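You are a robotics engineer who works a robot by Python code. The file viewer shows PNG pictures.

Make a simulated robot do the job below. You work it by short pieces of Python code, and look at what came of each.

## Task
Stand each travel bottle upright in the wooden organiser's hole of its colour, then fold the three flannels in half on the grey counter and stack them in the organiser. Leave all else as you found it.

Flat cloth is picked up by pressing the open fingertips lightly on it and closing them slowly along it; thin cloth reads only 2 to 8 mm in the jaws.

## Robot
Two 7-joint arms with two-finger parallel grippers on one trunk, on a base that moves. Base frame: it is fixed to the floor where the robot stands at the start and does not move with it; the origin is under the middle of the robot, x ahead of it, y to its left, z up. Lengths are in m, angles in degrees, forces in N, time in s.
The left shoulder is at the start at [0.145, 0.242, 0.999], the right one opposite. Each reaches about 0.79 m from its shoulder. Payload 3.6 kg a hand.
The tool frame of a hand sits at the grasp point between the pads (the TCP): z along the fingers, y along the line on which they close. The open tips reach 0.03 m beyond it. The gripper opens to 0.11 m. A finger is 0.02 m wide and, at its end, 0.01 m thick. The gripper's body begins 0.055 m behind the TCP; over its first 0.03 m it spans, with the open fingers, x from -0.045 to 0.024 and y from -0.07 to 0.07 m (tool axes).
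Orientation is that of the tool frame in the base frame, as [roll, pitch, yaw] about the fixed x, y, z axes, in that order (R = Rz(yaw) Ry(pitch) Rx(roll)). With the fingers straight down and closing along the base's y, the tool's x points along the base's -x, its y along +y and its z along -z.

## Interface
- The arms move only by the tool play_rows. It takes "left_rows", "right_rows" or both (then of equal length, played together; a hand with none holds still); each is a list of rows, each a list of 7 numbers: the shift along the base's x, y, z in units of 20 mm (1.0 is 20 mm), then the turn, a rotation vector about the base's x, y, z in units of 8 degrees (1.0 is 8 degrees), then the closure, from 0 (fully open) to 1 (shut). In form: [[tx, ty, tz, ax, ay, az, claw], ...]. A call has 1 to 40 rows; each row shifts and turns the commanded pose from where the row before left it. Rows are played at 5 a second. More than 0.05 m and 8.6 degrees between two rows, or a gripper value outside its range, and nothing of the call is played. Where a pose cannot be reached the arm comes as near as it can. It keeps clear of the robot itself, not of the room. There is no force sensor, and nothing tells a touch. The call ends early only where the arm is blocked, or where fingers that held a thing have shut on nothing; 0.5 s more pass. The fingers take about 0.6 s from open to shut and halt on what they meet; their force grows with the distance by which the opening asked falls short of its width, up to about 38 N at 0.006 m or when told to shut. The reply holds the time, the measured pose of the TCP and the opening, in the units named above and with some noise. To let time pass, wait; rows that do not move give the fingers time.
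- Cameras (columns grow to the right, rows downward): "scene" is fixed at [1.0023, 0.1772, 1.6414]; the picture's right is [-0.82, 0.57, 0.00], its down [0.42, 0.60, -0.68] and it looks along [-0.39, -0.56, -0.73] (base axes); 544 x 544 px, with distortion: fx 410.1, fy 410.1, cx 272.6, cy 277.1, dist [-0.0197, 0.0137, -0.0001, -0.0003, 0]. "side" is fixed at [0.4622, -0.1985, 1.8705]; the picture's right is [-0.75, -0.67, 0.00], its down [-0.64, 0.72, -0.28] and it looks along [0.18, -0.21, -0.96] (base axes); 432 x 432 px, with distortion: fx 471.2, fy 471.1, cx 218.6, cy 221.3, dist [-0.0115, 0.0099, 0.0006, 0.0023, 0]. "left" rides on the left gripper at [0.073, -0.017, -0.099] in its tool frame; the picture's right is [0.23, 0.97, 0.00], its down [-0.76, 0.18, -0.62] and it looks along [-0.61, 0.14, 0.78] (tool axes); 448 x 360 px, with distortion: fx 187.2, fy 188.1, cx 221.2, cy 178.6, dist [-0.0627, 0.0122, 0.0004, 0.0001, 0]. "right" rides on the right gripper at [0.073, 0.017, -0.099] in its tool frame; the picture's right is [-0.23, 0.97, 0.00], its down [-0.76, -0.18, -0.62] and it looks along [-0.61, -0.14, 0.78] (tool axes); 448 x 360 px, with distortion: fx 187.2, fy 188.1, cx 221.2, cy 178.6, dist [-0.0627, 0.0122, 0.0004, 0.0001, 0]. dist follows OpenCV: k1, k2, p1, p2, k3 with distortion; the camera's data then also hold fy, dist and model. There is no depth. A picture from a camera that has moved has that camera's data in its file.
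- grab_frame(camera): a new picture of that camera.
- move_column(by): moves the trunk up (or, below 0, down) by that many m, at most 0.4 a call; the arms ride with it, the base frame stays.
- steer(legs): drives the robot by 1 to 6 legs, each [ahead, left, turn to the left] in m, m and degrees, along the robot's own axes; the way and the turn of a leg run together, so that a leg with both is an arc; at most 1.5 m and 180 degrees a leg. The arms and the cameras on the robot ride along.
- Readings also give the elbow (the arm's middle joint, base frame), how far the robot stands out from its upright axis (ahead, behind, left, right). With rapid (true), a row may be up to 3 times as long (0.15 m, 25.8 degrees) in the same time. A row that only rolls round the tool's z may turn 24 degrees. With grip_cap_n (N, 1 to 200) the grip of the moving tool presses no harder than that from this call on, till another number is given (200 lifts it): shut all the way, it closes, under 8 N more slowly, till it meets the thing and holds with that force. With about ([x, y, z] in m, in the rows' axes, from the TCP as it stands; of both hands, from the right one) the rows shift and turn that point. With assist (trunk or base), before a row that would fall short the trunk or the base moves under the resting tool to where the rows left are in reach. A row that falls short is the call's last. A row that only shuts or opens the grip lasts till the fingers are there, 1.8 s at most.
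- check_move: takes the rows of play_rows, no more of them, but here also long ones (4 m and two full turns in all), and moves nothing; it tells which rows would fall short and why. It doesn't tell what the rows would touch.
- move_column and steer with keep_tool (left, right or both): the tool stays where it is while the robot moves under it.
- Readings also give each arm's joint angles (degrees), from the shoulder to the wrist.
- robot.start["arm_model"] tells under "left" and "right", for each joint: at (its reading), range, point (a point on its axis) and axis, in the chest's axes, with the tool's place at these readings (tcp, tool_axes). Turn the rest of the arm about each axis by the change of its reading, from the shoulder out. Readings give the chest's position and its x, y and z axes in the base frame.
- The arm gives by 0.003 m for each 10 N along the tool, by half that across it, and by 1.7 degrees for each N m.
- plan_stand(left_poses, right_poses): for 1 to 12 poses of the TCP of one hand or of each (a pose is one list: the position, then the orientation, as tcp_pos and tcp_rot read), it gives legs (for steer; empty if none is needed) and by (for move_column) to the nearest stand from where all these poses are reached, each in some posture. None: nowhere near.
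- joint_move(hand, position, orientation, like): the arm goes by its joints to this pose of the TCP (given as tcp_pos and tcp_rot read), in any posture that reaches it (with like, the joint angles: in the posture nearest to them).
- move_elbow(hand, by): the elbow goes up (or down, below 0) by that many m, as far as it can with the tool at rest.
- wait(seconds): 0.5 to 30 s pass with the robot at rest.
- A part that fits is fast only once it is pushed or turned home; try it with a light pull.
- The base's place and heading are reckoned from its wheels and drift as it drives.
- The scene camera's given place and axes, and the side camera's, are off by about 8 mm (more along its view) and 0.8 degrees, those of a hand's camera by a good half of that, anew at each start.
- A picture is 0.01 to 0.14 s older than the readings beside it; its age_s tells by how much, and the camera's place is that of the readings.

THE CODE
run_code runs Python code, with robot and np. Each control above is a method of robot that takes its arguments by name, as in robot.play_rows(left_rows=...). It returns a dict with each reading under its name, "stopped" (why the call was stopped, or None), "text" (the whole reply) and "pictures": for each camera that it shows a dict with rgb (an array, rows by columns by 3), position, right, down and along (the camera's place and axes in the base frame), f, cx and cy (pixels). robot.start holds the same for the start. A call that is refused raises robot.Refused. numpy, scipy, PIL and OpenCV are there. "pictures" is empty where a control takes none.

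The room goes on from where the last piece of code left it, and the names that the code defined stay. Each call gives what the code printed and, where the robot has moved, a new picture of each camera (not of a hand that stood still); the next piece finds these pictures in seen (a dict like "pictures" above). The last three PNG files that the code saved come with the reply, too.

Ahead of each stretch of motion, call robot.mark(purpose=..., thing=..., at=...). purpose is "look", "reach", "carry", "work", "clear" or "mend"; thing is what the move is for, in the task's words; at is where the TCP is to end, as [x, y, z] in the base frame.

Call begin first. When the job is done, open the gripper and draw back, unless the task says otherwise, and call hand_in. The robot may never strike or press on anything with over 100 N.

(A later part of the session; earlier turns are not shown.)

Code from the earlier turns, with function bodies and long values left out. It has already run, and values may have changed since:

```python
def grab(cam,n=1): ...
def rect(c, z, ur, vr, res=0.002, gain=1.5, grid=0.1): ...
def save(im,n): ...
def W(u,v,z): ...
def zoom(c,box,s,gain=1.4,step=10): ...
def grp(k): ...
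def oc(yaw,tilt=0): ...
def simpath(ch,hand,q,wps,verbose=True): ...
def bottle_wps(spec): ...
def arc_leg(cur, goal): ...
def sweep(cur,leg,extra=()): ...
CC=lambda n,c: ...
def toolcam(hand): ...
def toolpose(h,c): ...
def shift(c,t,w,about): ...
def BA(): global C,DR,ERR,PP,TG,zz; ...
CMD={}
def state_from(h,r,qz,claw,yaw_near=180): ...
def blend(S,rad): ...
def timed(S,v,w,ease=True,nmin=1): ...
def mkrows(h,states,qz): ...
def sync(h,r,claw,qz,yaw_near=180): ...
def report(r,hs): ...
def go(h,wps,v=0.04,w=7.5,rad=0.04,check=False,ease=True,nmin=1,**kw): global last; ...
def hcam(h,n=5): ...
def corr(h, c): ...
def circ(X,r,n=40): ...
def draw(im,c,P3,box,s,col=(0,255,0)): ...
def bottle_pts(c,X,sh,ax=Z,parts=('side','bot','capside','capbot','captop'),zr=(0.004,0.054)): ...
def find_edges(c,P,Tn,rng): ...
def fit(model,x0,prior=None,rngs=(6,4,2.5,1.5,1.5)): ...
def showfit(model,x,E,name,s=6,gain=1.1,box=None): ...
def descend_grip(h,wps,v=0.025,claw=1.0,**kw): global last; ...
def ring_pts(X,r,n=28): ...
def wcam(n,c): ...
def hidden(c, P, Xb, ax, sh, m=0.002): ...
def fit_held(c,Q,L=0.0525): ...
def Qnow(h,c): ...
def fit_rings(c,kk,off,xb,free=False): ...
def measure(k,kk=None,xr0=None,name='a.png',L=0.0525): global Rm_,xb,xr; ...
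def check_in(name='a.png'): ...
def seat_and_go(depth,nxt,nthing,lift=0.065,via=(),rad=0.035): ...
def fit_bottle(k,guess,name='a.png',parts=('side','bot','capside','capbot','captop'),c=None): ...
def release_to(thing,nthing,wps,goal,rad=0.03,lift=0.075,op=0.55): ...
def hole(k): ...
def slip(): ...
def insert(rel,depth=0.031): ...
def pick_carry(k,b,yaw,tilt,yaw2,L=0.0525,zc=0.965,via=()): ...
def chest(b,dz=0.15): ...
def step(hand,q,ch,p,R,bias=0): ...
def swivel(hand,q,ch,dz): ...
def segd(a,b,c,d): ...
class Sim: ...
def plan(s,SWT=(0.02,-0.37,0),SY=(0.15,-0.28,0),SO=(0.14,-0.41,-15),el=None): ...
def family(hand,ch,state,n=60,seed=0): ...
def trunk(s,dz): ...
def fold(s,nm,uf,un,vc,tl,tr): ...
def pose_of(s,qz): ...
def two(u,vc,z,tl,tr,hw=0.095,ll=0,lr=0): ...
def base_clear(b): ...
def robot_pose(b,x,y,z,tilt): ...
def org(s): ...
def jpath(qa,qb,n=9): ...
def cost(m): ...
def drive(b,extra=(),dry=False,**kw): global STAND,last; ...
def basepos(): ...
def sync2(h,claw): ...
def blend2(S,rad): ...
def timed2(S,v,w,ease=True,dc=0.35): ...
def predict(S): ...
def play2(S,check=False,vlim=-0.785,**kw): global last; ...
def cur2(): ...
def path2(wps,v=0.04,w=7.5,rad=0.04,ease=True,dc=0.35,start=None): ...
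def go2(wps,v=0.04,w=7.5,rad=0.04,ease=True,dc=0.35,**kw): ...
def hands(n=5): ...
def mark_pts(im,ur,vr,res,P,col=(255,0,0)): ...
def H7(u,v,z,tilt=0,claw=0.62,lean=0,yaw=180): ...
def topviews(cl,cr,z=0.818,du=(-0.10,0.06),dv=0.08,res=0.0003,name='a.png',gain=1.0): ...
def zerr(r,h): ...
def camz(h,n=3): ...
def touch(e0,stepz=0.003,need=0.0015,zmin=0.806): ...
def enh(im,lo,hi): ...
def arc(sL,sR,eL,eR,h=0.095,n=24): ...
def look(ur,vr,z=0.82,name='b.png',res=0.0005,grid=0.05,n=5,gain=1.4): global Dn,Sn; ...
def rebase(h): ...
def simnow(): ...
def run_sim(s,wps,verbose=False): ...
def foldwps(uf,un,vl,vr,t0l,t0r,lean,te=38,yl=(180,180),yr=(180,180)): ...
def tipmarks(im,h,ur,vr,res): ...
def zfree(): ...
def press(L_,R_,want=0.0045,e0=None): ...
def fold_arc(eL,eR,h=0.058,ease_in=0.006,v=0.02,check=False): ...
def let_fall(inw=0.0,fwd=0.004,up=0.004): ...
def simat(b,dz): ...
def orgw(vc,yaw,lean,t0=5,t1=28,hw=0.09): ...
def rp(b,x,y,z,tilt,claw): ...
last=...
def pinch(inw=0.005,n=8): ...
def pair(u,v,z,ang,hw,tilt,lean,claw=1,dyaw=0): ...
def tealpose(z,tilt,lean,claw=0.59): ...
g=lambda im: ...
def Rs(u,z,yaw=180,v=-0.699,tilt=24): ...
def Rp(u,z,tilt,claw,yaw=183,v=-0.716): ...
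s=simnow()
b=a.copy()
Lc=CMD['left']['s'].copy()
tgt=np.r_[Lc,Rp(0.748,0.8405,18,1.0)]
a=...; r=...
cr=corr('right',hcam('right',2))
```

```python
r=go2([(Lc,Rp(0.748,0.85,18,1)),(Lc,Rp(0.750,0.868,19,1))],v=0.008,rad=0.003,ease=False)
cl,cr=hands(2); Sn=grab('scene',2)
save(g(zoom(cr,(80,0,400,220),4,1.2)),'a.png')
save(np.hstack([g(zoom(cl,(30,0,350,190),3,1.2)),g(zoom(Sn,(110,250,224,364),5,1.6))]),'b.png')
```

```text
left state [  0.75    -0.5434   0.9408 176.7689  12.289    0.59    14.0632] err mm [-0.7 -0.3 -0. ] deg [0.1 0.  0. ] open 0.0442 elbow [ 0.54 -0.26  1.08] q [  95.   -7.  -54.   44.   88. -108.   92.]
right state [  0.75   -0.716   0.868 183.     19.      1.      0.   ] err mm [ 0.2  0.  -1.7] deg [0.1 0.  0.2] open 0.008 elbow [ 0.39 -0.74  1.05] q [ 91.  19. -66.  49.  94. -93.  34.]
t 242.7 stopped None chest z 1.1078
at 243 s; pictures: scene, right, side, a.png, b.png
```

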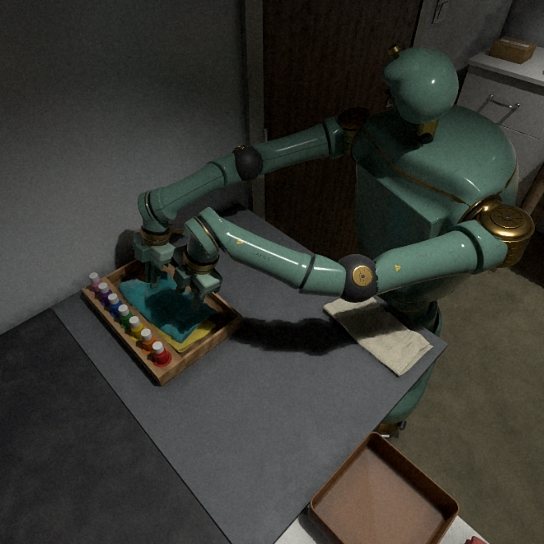

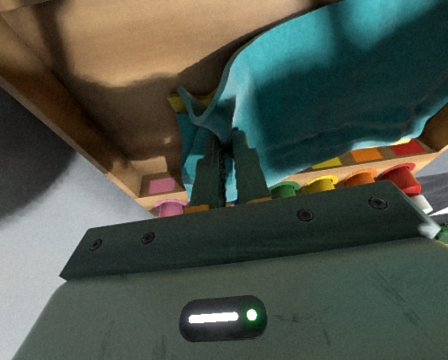

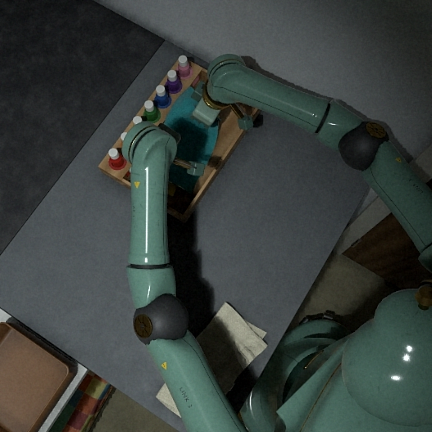

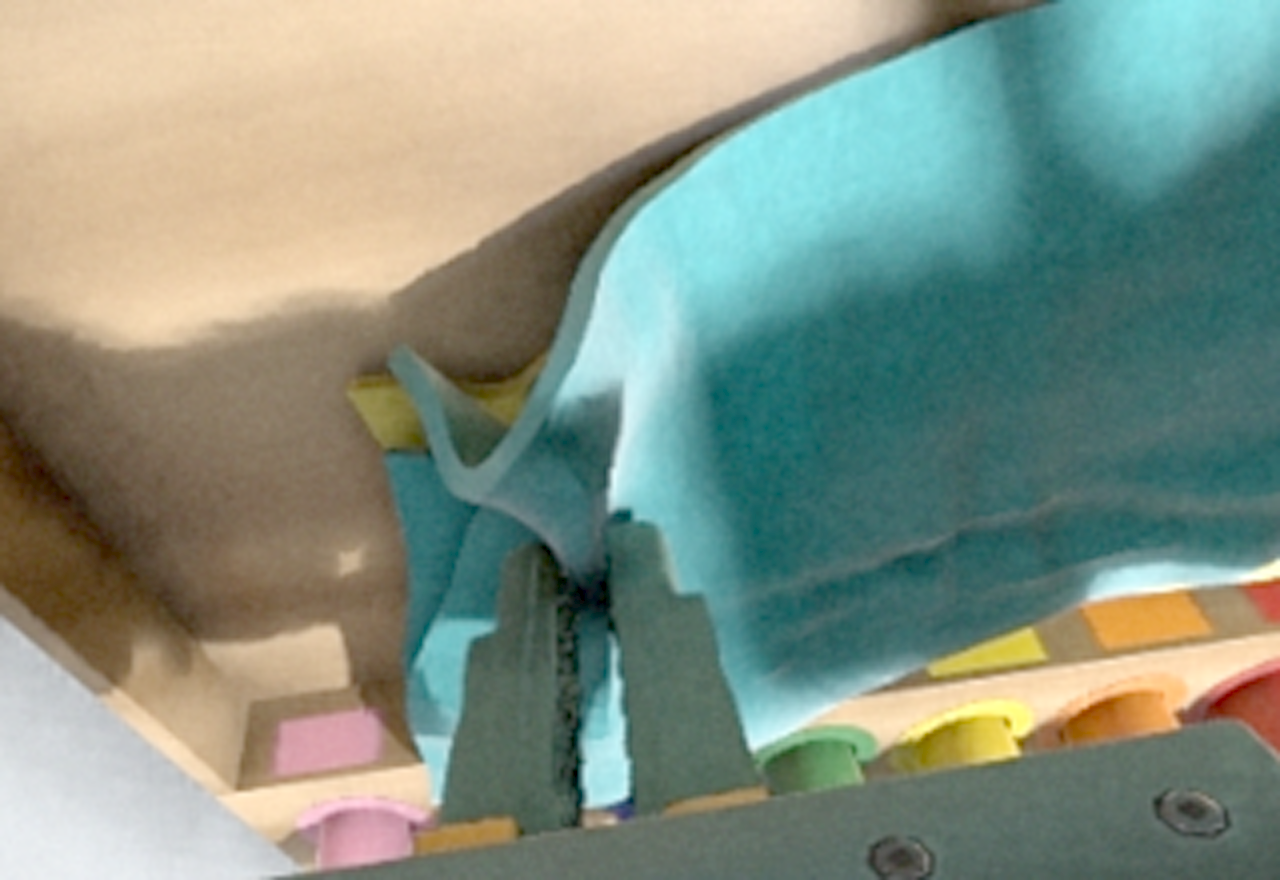

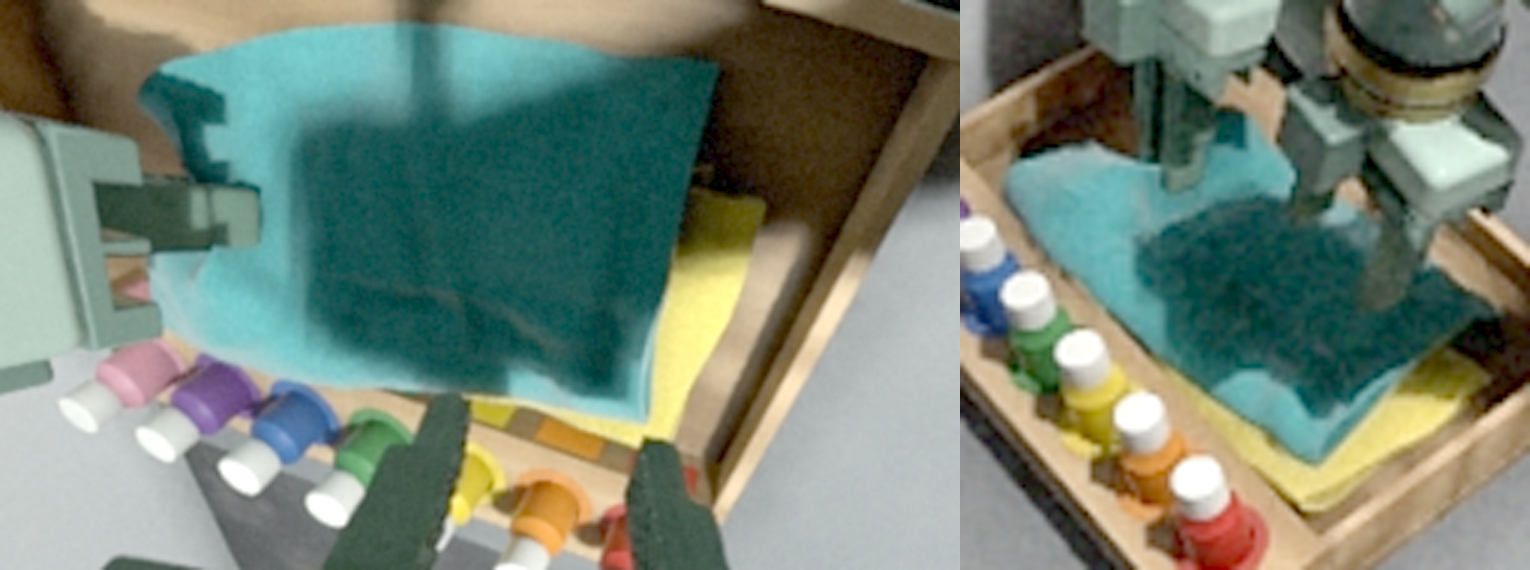

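```python
urz=(0.66,0.87); vrz=(-0.82,-0.62)
A=rect(cr,0.826,urz,vrz,0.00025,2.0,0.02)
r=go2([(Lc,Rp(0.730,0.866,18,1,181,-0.716))],v=0.006,ease=False)
cl,cr=hands(2); Sn=grab('scene',2)
save(np.hstack([A,rect(cr,0.826,urz,vrz,0.00025,2.0,0.02)]),'b.png')
save(g(zoom(cr,(80,0,400,220),4,1.2)),'a.png')
```

```text
left state [  0.75    -0.5434   0.9408 176.7689  12.289    0.59    14.0632] err mm [-0.6  0.3 -0.6] deg [0.1 0.  0. ] open 0.0442 elbow [ 0.54 -0.26  1.08] q [  94.   -7.  -54.   44.   88. -109.   92.]
right state [  0.73   -0.716   0.866 181.     18.      1.      0.   ] err mm [ 0.4 -0.4 -2.8] deg [-0.2  0.3  0.1] open 0.008 elbow [ 0.38 -0.76  1.04] q [ 90.  23. -67.  57.  95. -96.  42.]
t 243.9 stopped None chest z 1.1078
at 244 s; pictures: scene, right, side, b.png, a.png
```

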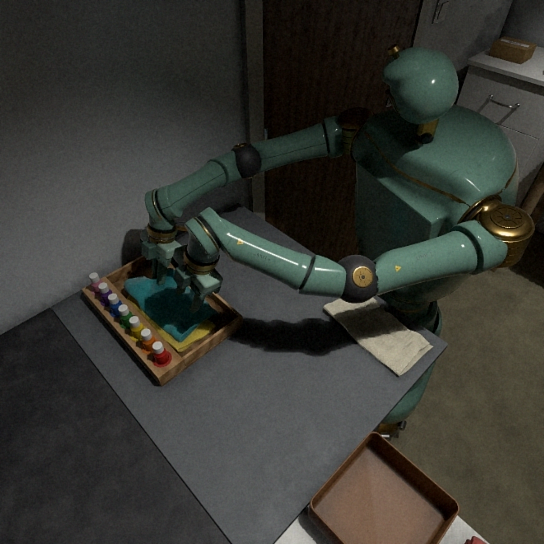

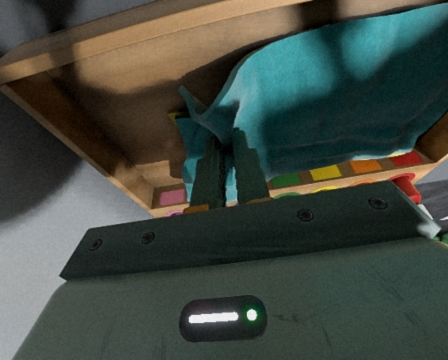

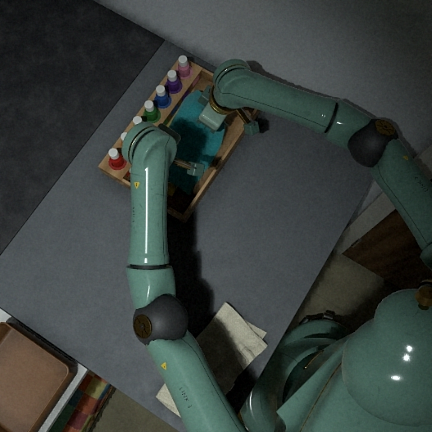

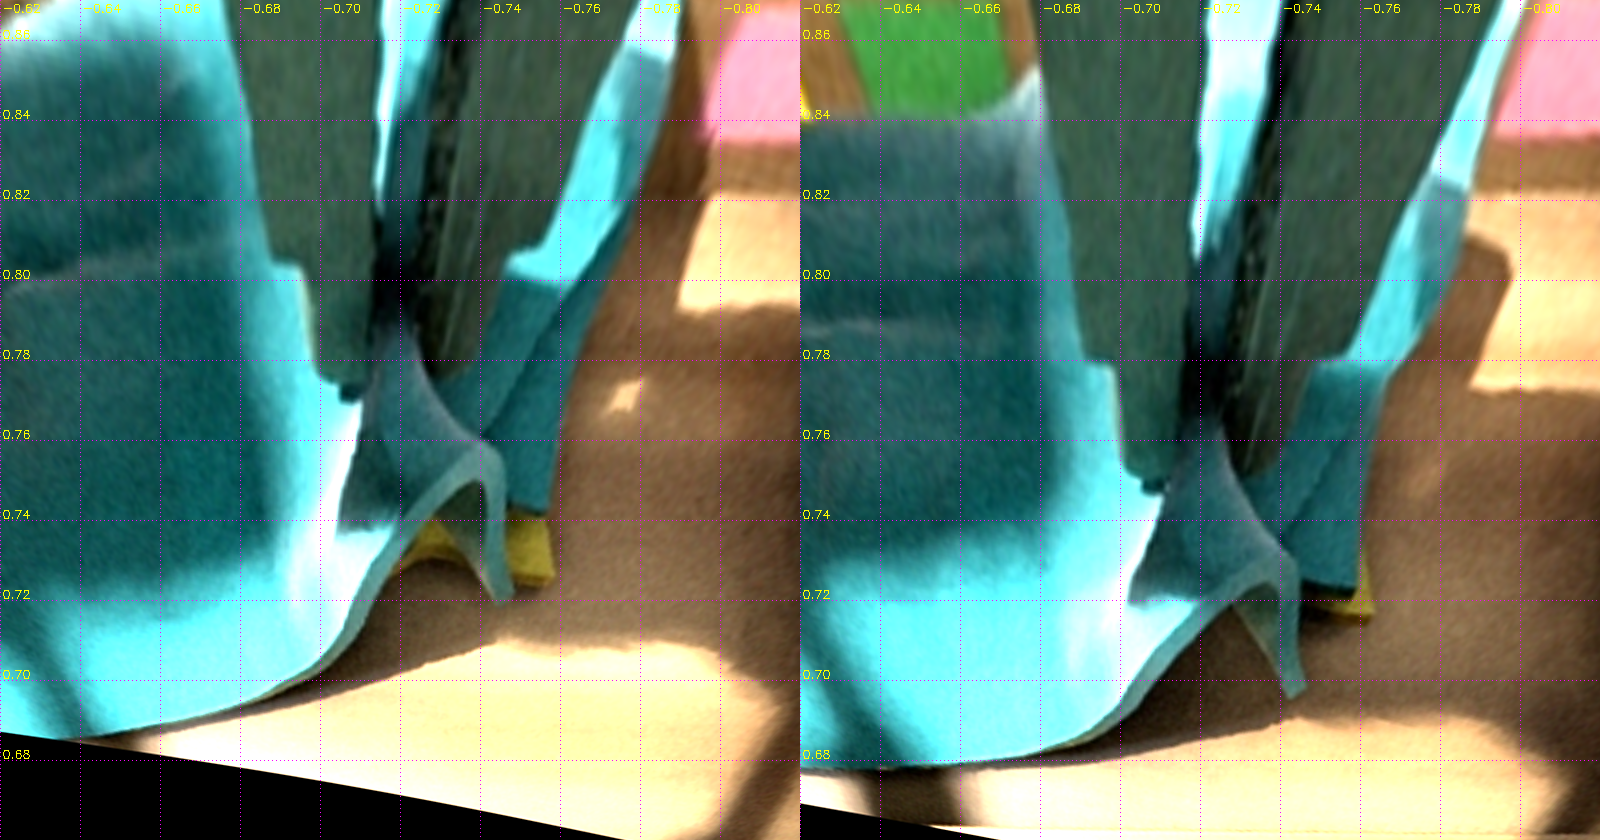

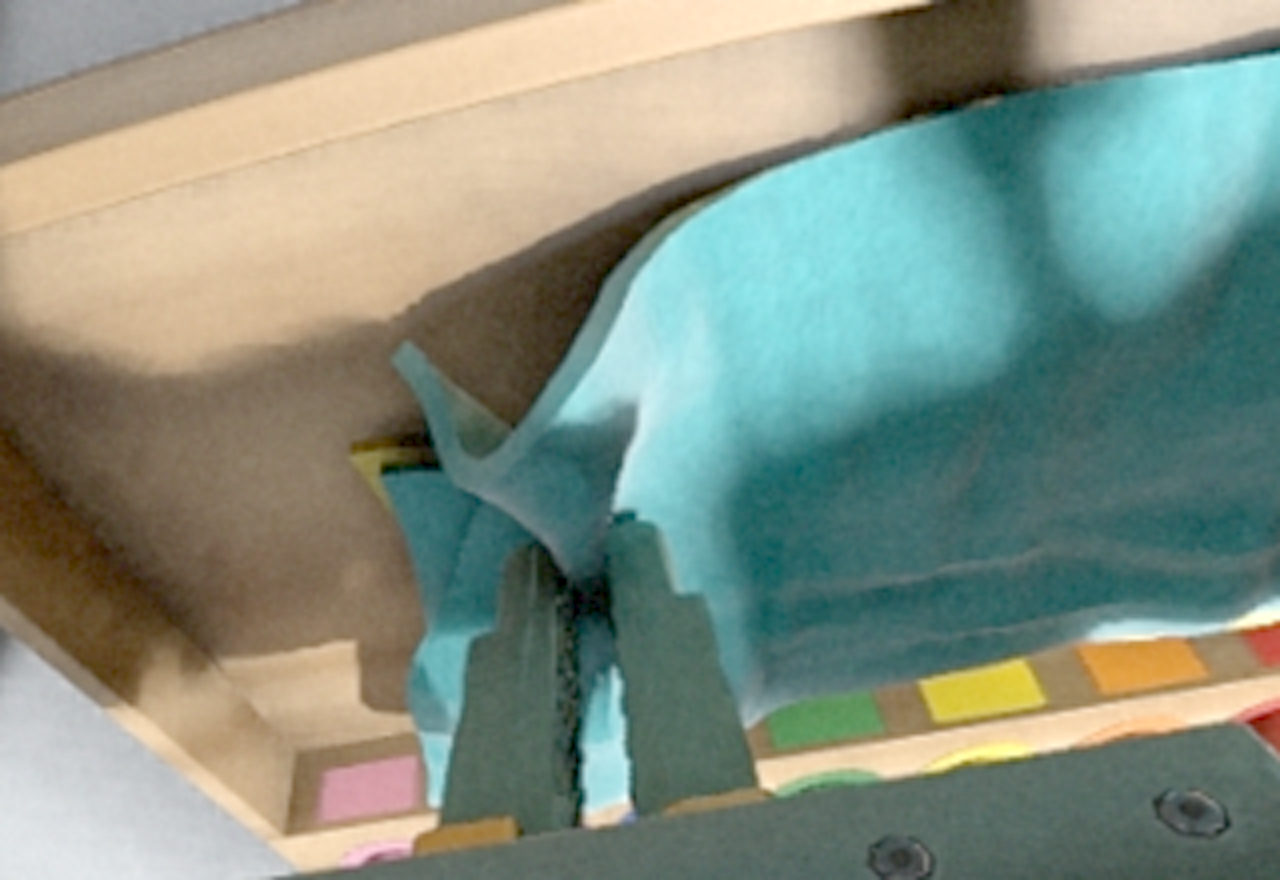

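```python
r=go2([(Lc,Rp(0.721,0.856,14,1,180,-0.716)),(Lc,Rp(0.719,0.8455,12,1,180,-0.716))],v=0.008,rad=0.004,ease=False)
if r and not r['stopped']:
    a=cur2(); b=np.r_[Lc,Rp(0.719,0.8455,12,0.55,180,-0.718)]
    S1=np.array([a+(b-a)*f for f in (0.25,0.5,0.75,1,1)])
    S2=path2([(Lc,Rp(0.715,0.868,10,0.58,180,-0.715)),(Lc,Rp(0.695,0.875,6,0.62,180,-0.71))],v=0.015,rad=0.008,start=b)
    r=play2(np.vstack([S1,S2]))
    cl,cr=hands(4); Sn=grab('scene',3)
    save(np.hstack([rect(cl,0.826,(0.64,0.87),(-0.82,-0.46),0.0004,2.0,0.02),tipmarks(rect(cr,0.826,(0.64,0.87),(-0.82,-0.46),0.0004,1.6,0.02),'right',(0.64,0.87),(-0.82,-0.46),0.0004)]),'b.png')
    save(np.hstack([g(zoom(cr,(80,0,400,220),3,1.2)),g(zoom(Sn,(110,250,242,382),5,1.6))]),'a.png')
```

```text
left state [  0.75    -0.5434   0.9408 176.7689  12.289    0.59    14.0632] err mm [-0.9  0.3 -0.4] deg [0.1 0.  0. ] open 0.0442 elbow [ 0.54 -0.26  1.08] q [  94.   -7.  -54.   44.   88. -109.   92.]
right state [  0.719   -0.716    0.8455 180.      12.       1.       0.    ] err mm [0.7 0.1 0.6] deg [0.2 0.  0.1] open 0.0079 elbow [ 0.39 -0.75  1.04] q [  90.   20.  -68.   52.   98. -101.   42.]
t 245.1 stopped None chest z 1.108
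left state [  0.75    -0.5434   0.9408 176.7689  12.289    0.59    14.0632] err mm [-0.5  0.2 -0.6] deg [0.1 0.  0. ] open 0.0442 elbow [ 0.54 -0.26  1.08] q [  94.   -7.  -54.   44.   88. -109.   92.]
right state [  0.695  -0.71    0.875 180.      6.      0.62    0.   ] err mm [ 1.  -0.4 -1.8] deg [-0.   0.1 -0.1] open 0.0431 elbow [ 0.39 -0.75  1.06] q [  93.   21.  -68.   54.  107. -113.   50.]
t 247.7 stopped None chest z 1.1078
at 248 s; pictures: scene, right, side, b.png, a.png
```

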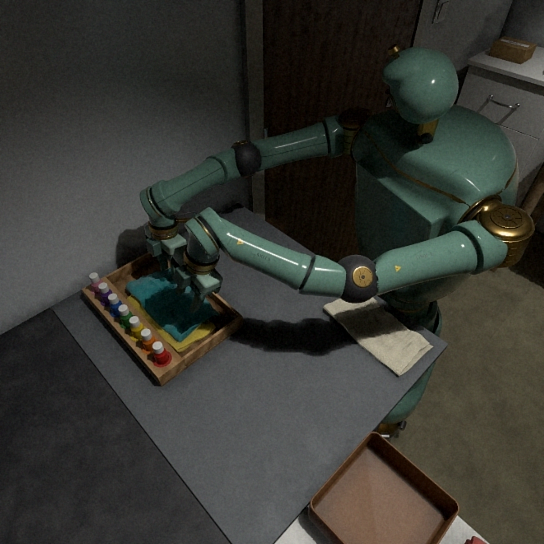

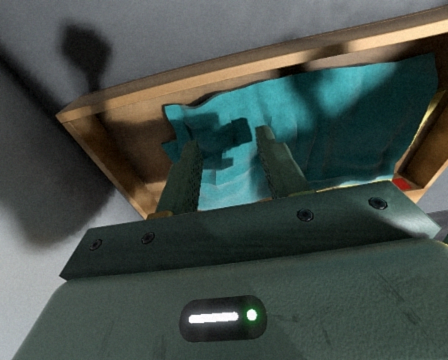

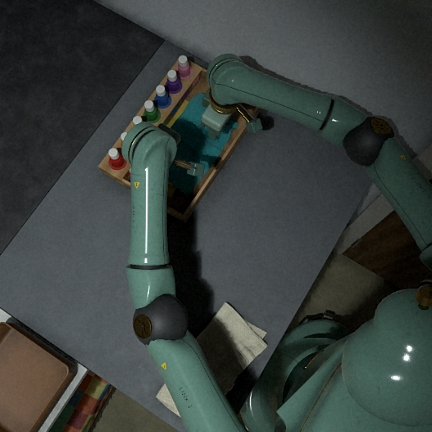

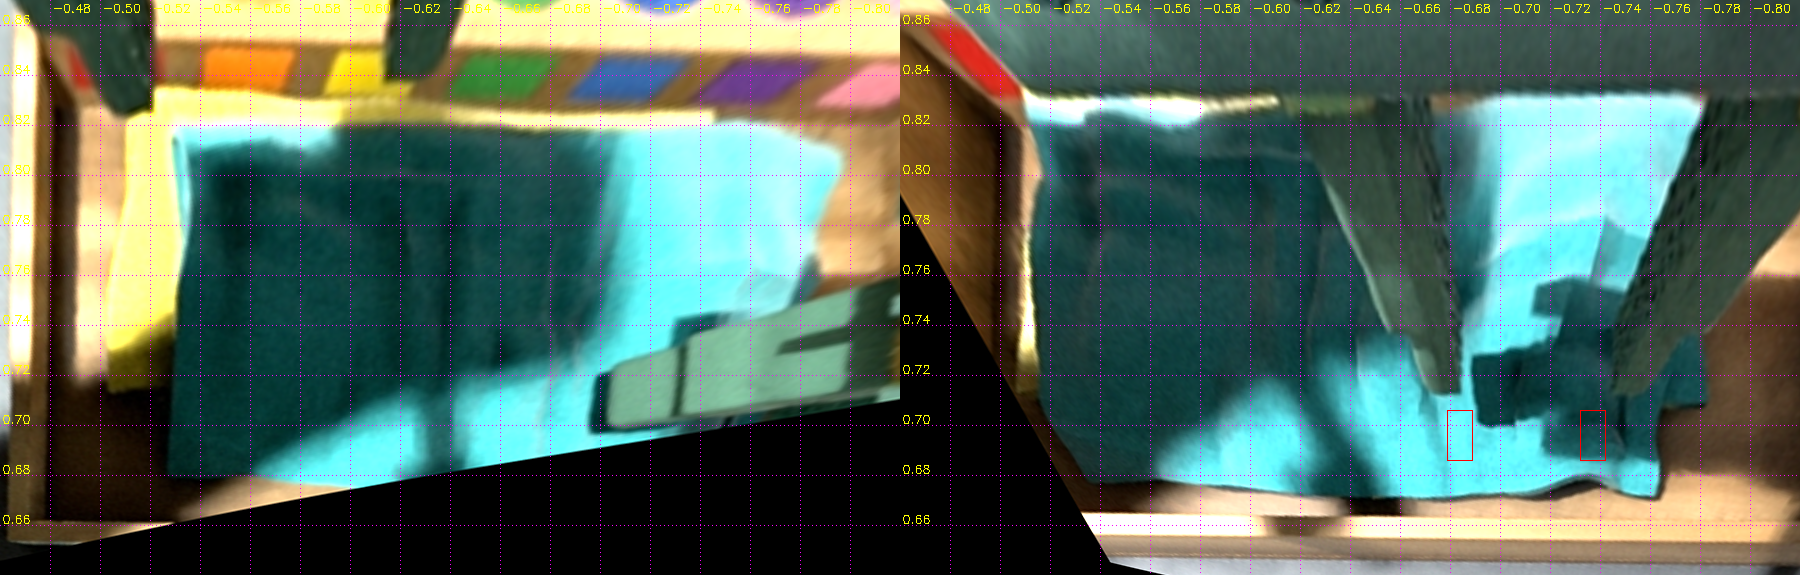

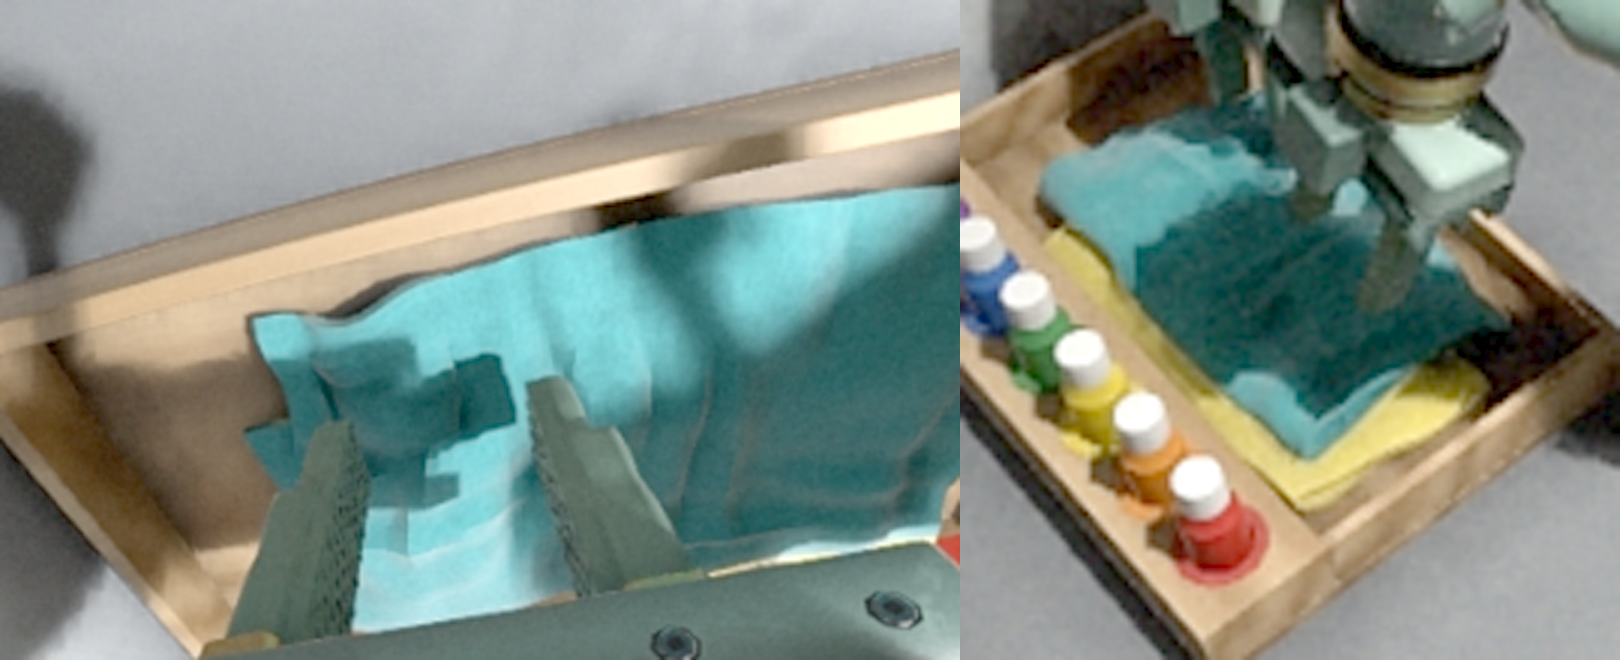

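```python
robot.mark(purpose='mend',thing='teal flannel',at=list(W(0.683,-0.69,0.862)))
r=go2([(Lc,Rp(0.685,0.856,5,0.62,180,-0.690))],v=0.012,ease=False)
if r:
    e0=camz('right',4)
    r=go2([(Lc,Rp(0.685,0.840,5,0.62,180,-0.690)),(Lc,Rp(0.685,0.831,5,0.62,180,-0.690))],v=0.008,rad=0.002,ease=False)
    print('give',(camz('right',4)-e0)*1000)
    cr=corr('right',hcam('right',3)); save(g(zoom(cr,(80,0,400,220),4,1.0)),'a.png')
```

```text
left state [  0.75    -0.5434   0.9408 176.7689  12.289    0.59    14.0632] err mm [-0.6  0.3 -0.6] deg [0.1 0.  0. ] open 0.0442 elbow [ 0.54 -0.26  1.08] q [  94.   -7.  -54.   44.   88. -109.   92.]
right state [  0.685  -0.69    0.856 180.      5.      0.62    0.   ] err mm [ 0.8  0.3 -2. ] deg [-0.1 -0.2 -0.1] open 0.0431 elbow [ 0.38 -0.75  1.05] q [  90.   22.  -70.   59.  107. -112.   55.]
t 248.7 stopped None chest z 1.1079
left state [  0.75    -0.5434   0.9408 176.7689  12.289    0.59    14.0632] err mm [-0.5  0.2 -0.9] deg [-0.  0. -0.] open 0.0442 elbow [ 0.54 -0.26  1.08] q [  95.   -7.  -54.   44.   88. -108.   91.]
right state [  0.685  -0.69    0.831 180.      5.      0.62    0.   ] err mm [0.7 0.2 2.9] deg [-0.1 -0.4 -0.1] open 0.041 elbow [ 0.38 -0.75  1.04] q [  88.   21.  -70.   58.  104. -109.   52.]
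t 250.6 stopped None chest z 1.108
give 4.741469750711547
at 251 s; pictures: scene, right, side, a.png
```

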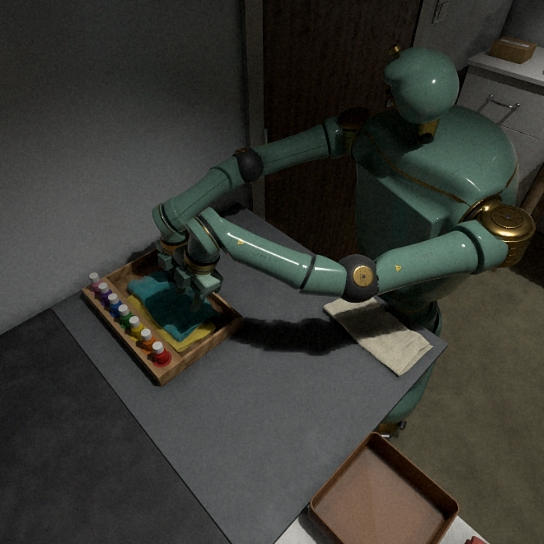

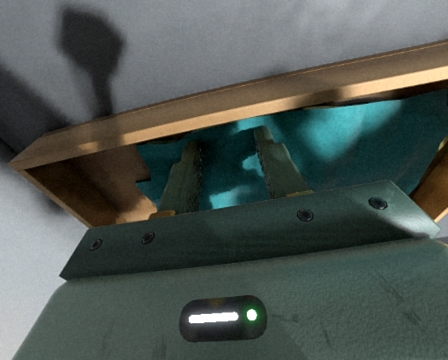

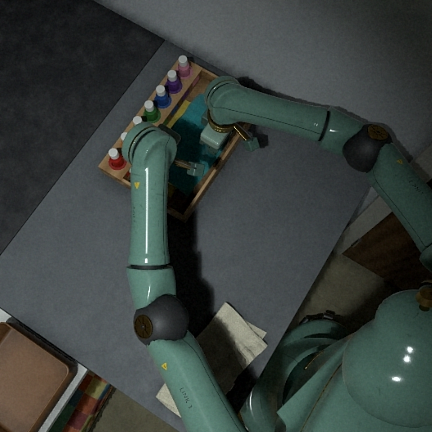

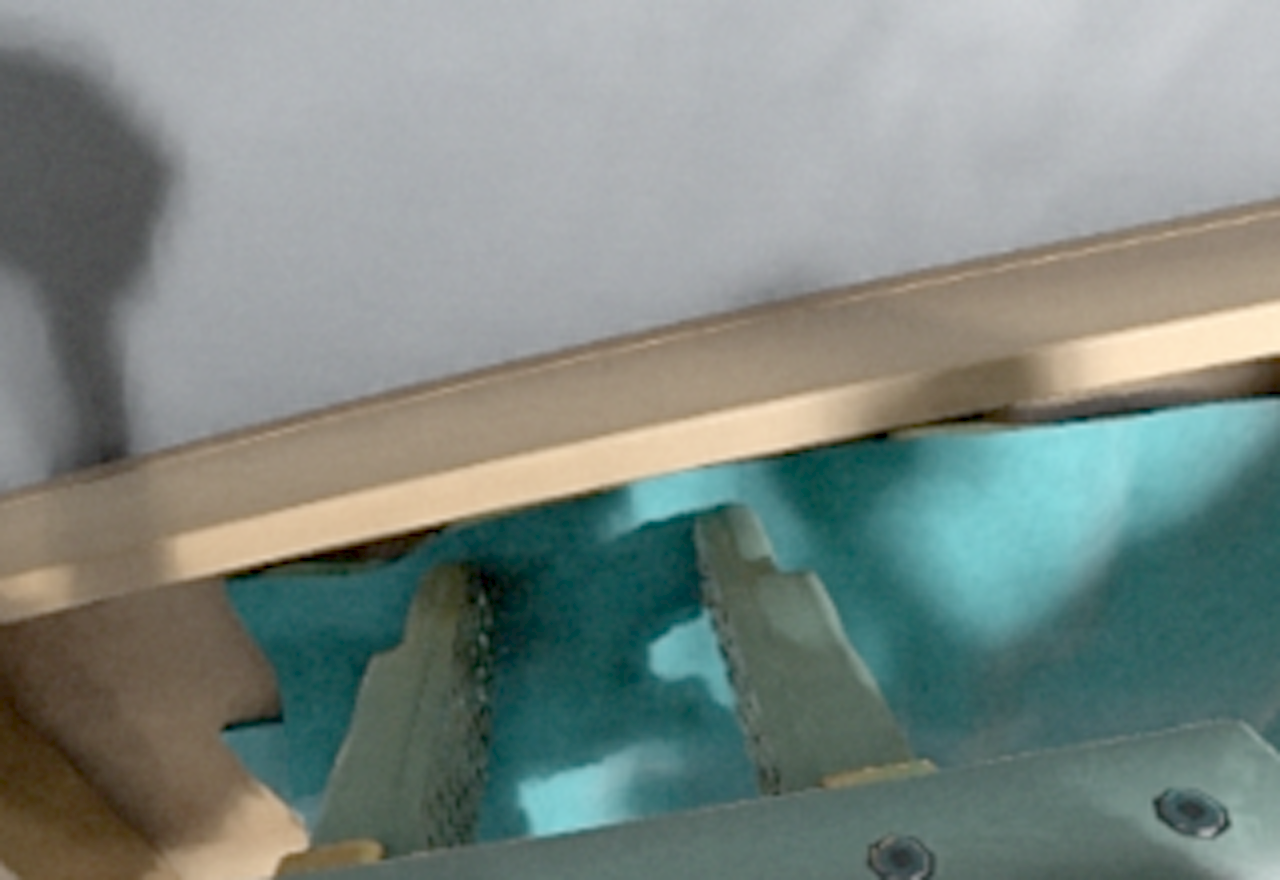

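```python
tgt=np.r_[Lc,Rp(0.685,0.8312,5,1.0,180,-0.685)]
for it in range(4):
    a=cur2(); a[9]=tgt[9]; m=max(2,int(last['right_opening']/0.0055))
    r=play2(np.array([a+(tgt-a)*f for f in np.linspace(0,1,m+1)[1:]]+[tgt]))
    if r is None or not r['stopped']: break
    for h,c in(('left',0.59),('right',1.0 if last['right_opening']<0.012 else 1-last['right_opening']/0.11)): sync2(h,c)
    if last['right_opening']<0.012: break
print(last['right_opening'])
if 0.0025<last['right_opening']<0.006:
    r=go2([(Lc,Rp(0.686,0.852,6,1,180,-0.686)),(Lc,Rp(0.698,0.866,9,1,181,-0.689)),(Lc,Rp(0.718,0.868,10,1,182,-0.693))],v=0.008,rad=0.008)
cl,cr=hands(2); Sn=grab('scene',2)
save(np.hstack([rect(cl,0.826,(0.64,0.87),(-0.82,-0.46),0.0004,2.0,0.02),tipmarks(rect(cr,0.826,(0.64,0.87),(-0.82,-0.46),0.0004,1.6,0.02),'right',(0.64,0.87),(-0.82,-0.46),0.0004)]),'b.png')
save(np.hstack([g(zoom(cr,(80,0,400,220),3,1.2)),g(zoom(Sn,(110,250,242,382),5,1.6))]),'a.png')
```

```text
left state [  0.75    -0.5434   0.9408 176.7689  12.289    0.59    14.0632] err mm [-0.6 -0.  -0.6] deg [-0.  0. -0.] open 0.0442 elbow [ 0.54 -0.26  1.08] q [  95.   -7.  -54.   44.   88. -108.   91.]
right state [  0.685   -0.685    0.8312 180.       5.       1.       0.    ] err mm [ 1.2 -0.8  2.4] deg [-0.   0.1 -0.3] open 0.0042 elbow [ 0.38 -0.75  1.04] q [  89.   21.  -70.   58.  104. -110.   53.]
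t 253.8 stopped None chest z 1.1079
0.0042
left state [  0.75    -0.5434   0.9408 176.7689  12.289    0.59    14.0632] err mm [-0.  -0.2 -0.4] deg [0.1 0.  0. ] open 0.0442 elbow [ 0.54 -0.26  1.07] q [  95.   -7.  -54.   44.   88. -108.   92.]
right state [  0.718  -0.693   0.868 182.     10.      1.      0.   ] err mm [ 0.9 -0.1 -2. ] deg [-0.3  0.3  0.1] open 0.0041 elbow [ 0.4  -0.73  1.06] q [  92.   18.  -67.   51.  101. -107.   45.]
t 256.6 stopped None chest z 1.1078
at 257 s; pictures: scene, right, side, b.png, a.png
```

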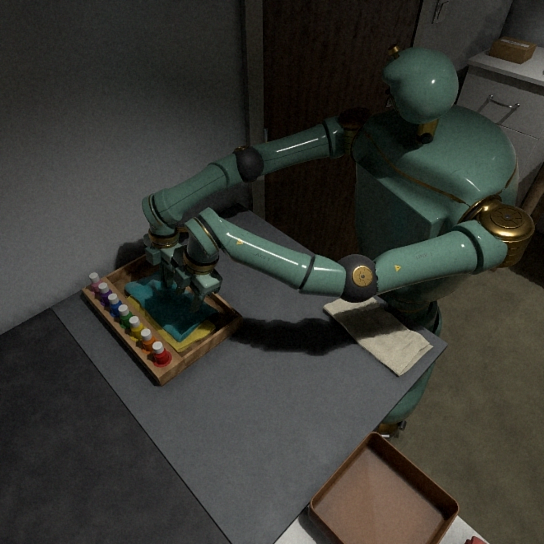

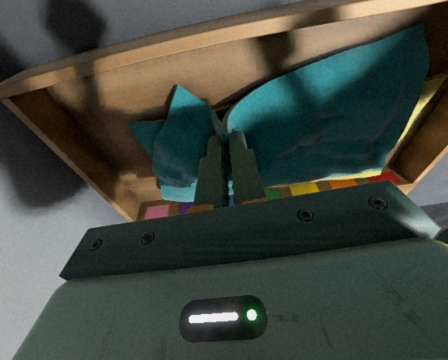

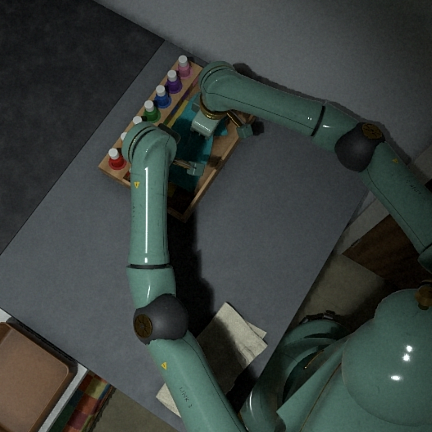

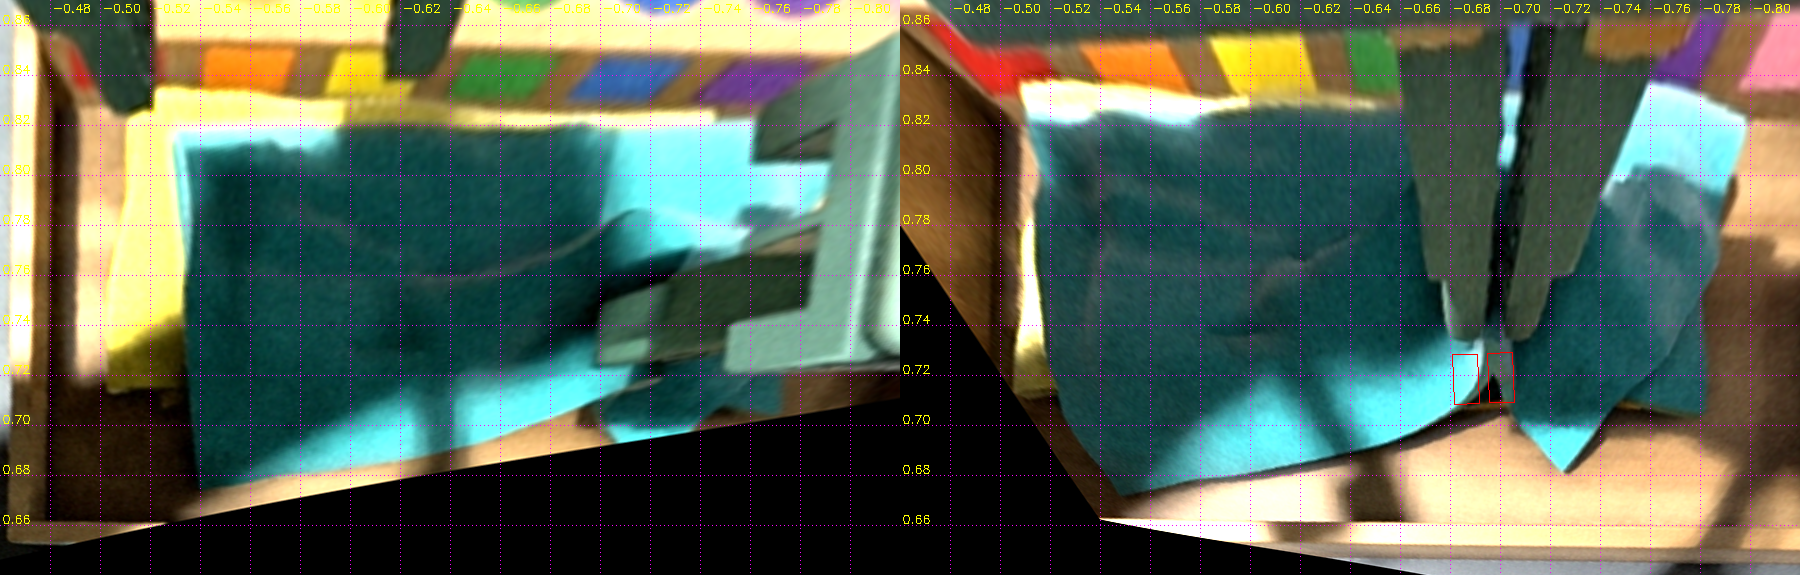

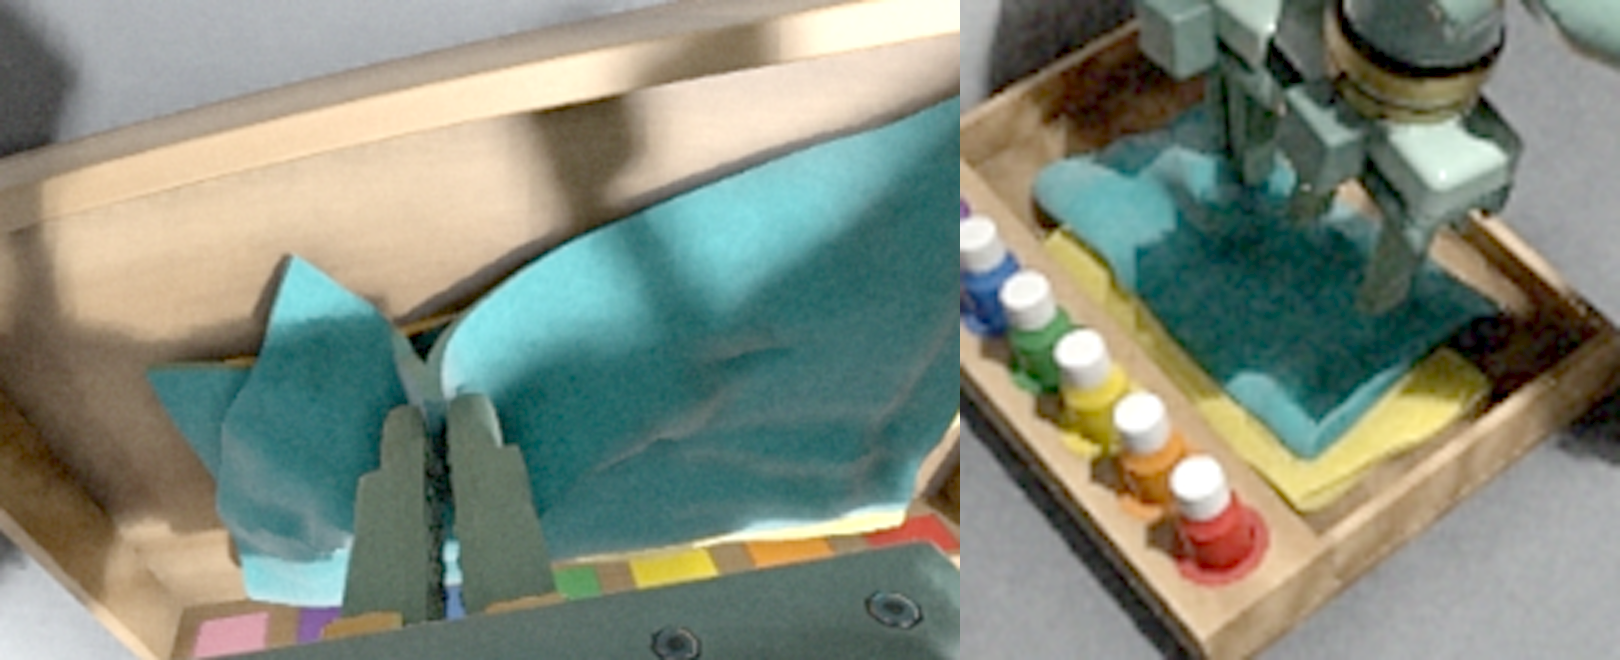

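```python
Lc=H7(0.735,-0.505,0.945,12,0.59,14,177)
w=[(H7(0.742,-0.52,0.943,12,0.59,14,177),H7(0.735,-0.690,0.90,8,1,4,181)),(Lc,H7(0.762,-0.688,0.932,6,1,9,180))]
r=go2(w,v=0.012,rad=0.02)
cl,cr=hands(2); Sn=grab('scene',2)
save(np.hstack([g(zoom(cl,(0,0,330,200),3,1.2)),g(zoom(cr,(100,0,430,200),3,1.0))]),'b.png')
save(g(zoom(Sn,(100,250,242,382),6,1.6)),'a.png')
```

```text
NOT PLAYED rows 9 right hand would fall short: row 7, 8 (row 7: the arm is stretched; short by 0.01 m and 1.0 degrees; the last pose is in reach with the trunk moved by -0.1 m; with assist the robot looks for a place from which the rows are in reach) | model: right elbow v min -0.730, elbow z min 1.055, err 0.012
at 257 s; pictures: scene, side, b.png, a.png
```

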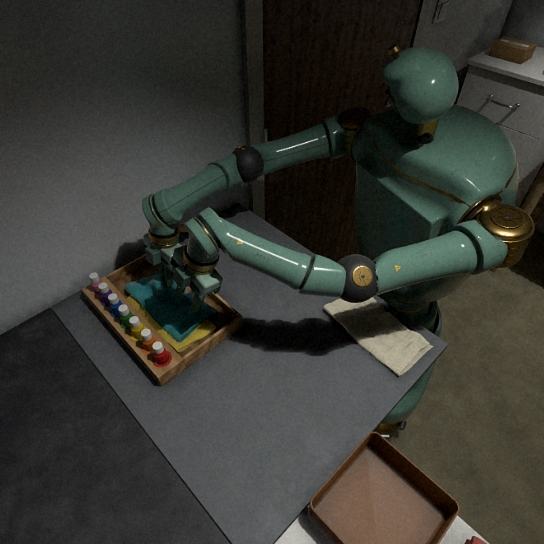

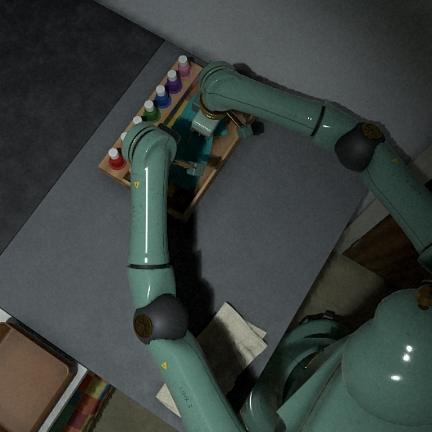

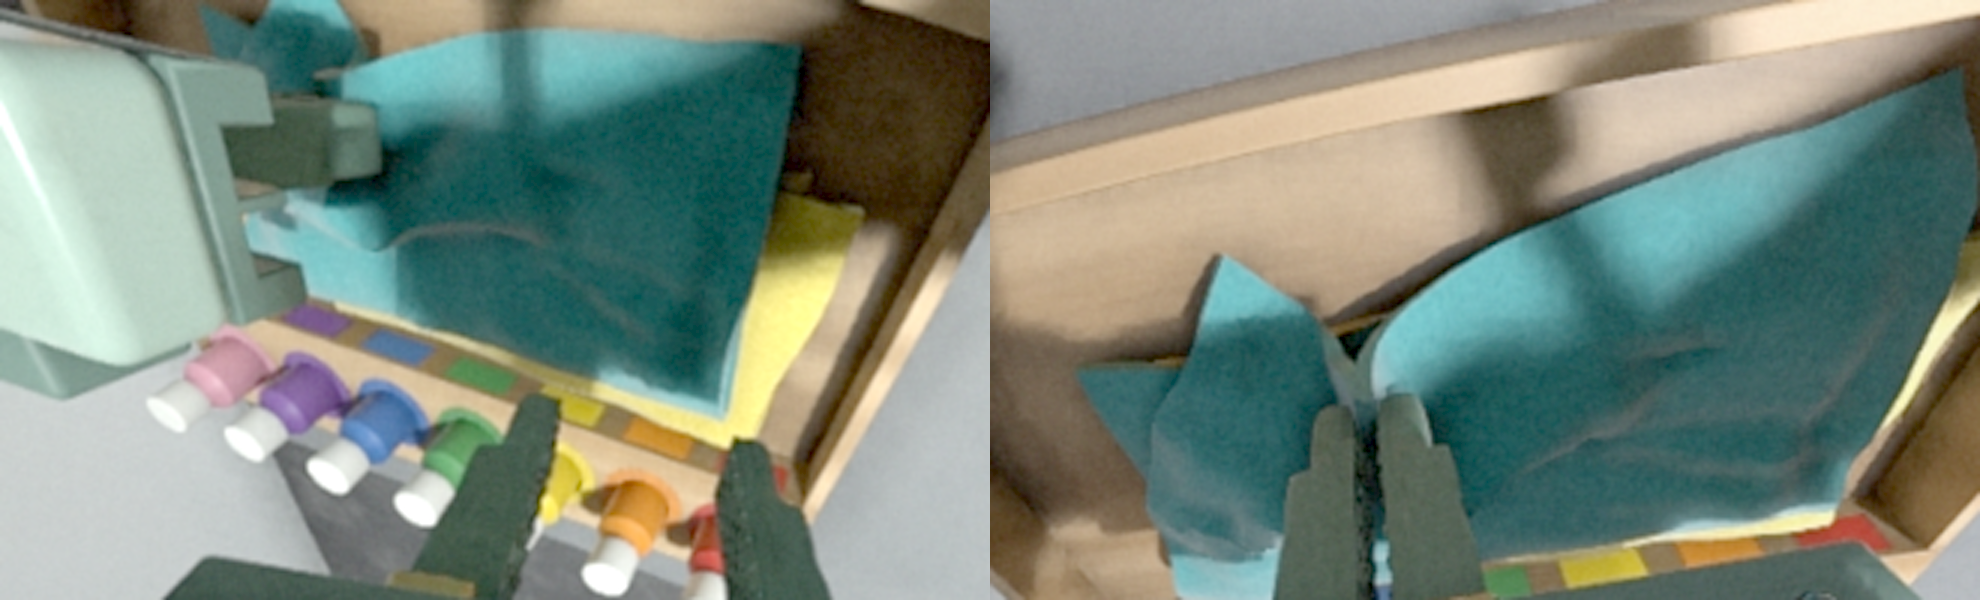

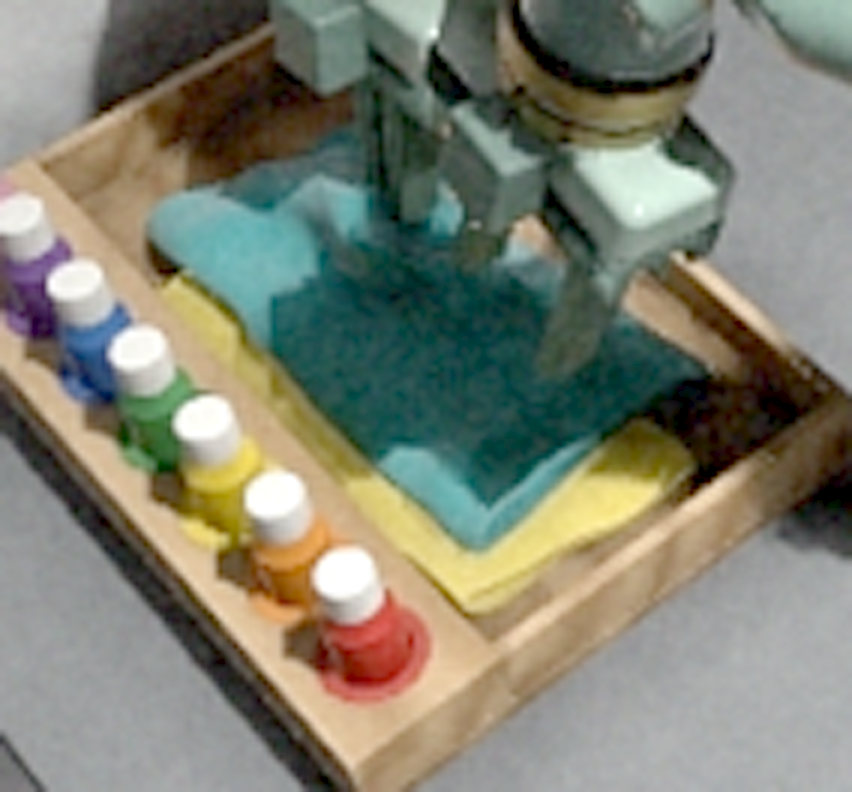

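```python
w=[(H7(0.742,-0.52,0.943,12,0.59,14,177),H7(0.735,-0.690,0.90,12,1,2,181)),(Lc,H7(0.760,-0.688,0.932,14,1,4,180))]
r=go2(w,v=0.012,rad=0.02)
if r:
    cl,cr=hands(2); Sn=grab('scene',2)
    save(np.hstack([g(zoom(cl,(0,0,330,200),3,1.2)),g(zoom(cr,(100,0,430,200),3,1.0))]),'b.png')
    save(g(zoom(Sn,(100,250,242,382),6,1.6)),'a.png')
```

```text
left state [  0.735  -0.505   0.945 177.     12.      0.59   14.   ] err mm [-0.2  0.1 -0.5] deg [-0.   0.3 -0.1] open 0.0442 elbow [ 0.55 -0.22  1.05] q [  90.    2.  -54.   62.   94. -118.  102.]
right state [  0.76   -0.688   0.932 180.     14.      1.      4.   ] err mm [ 1.  -0.3 -2.8] deg [-0.1  0.1  0.1] open 0.0041 elbow [ 0.42 -0.69  1.1 ] q [ 100.    8.  -67.   35.   97. -106.   40.]
t 258.9 stopped None chest z 1.1078
at 259 s; pictures: scene, right, left, side, b.png, a.png
```

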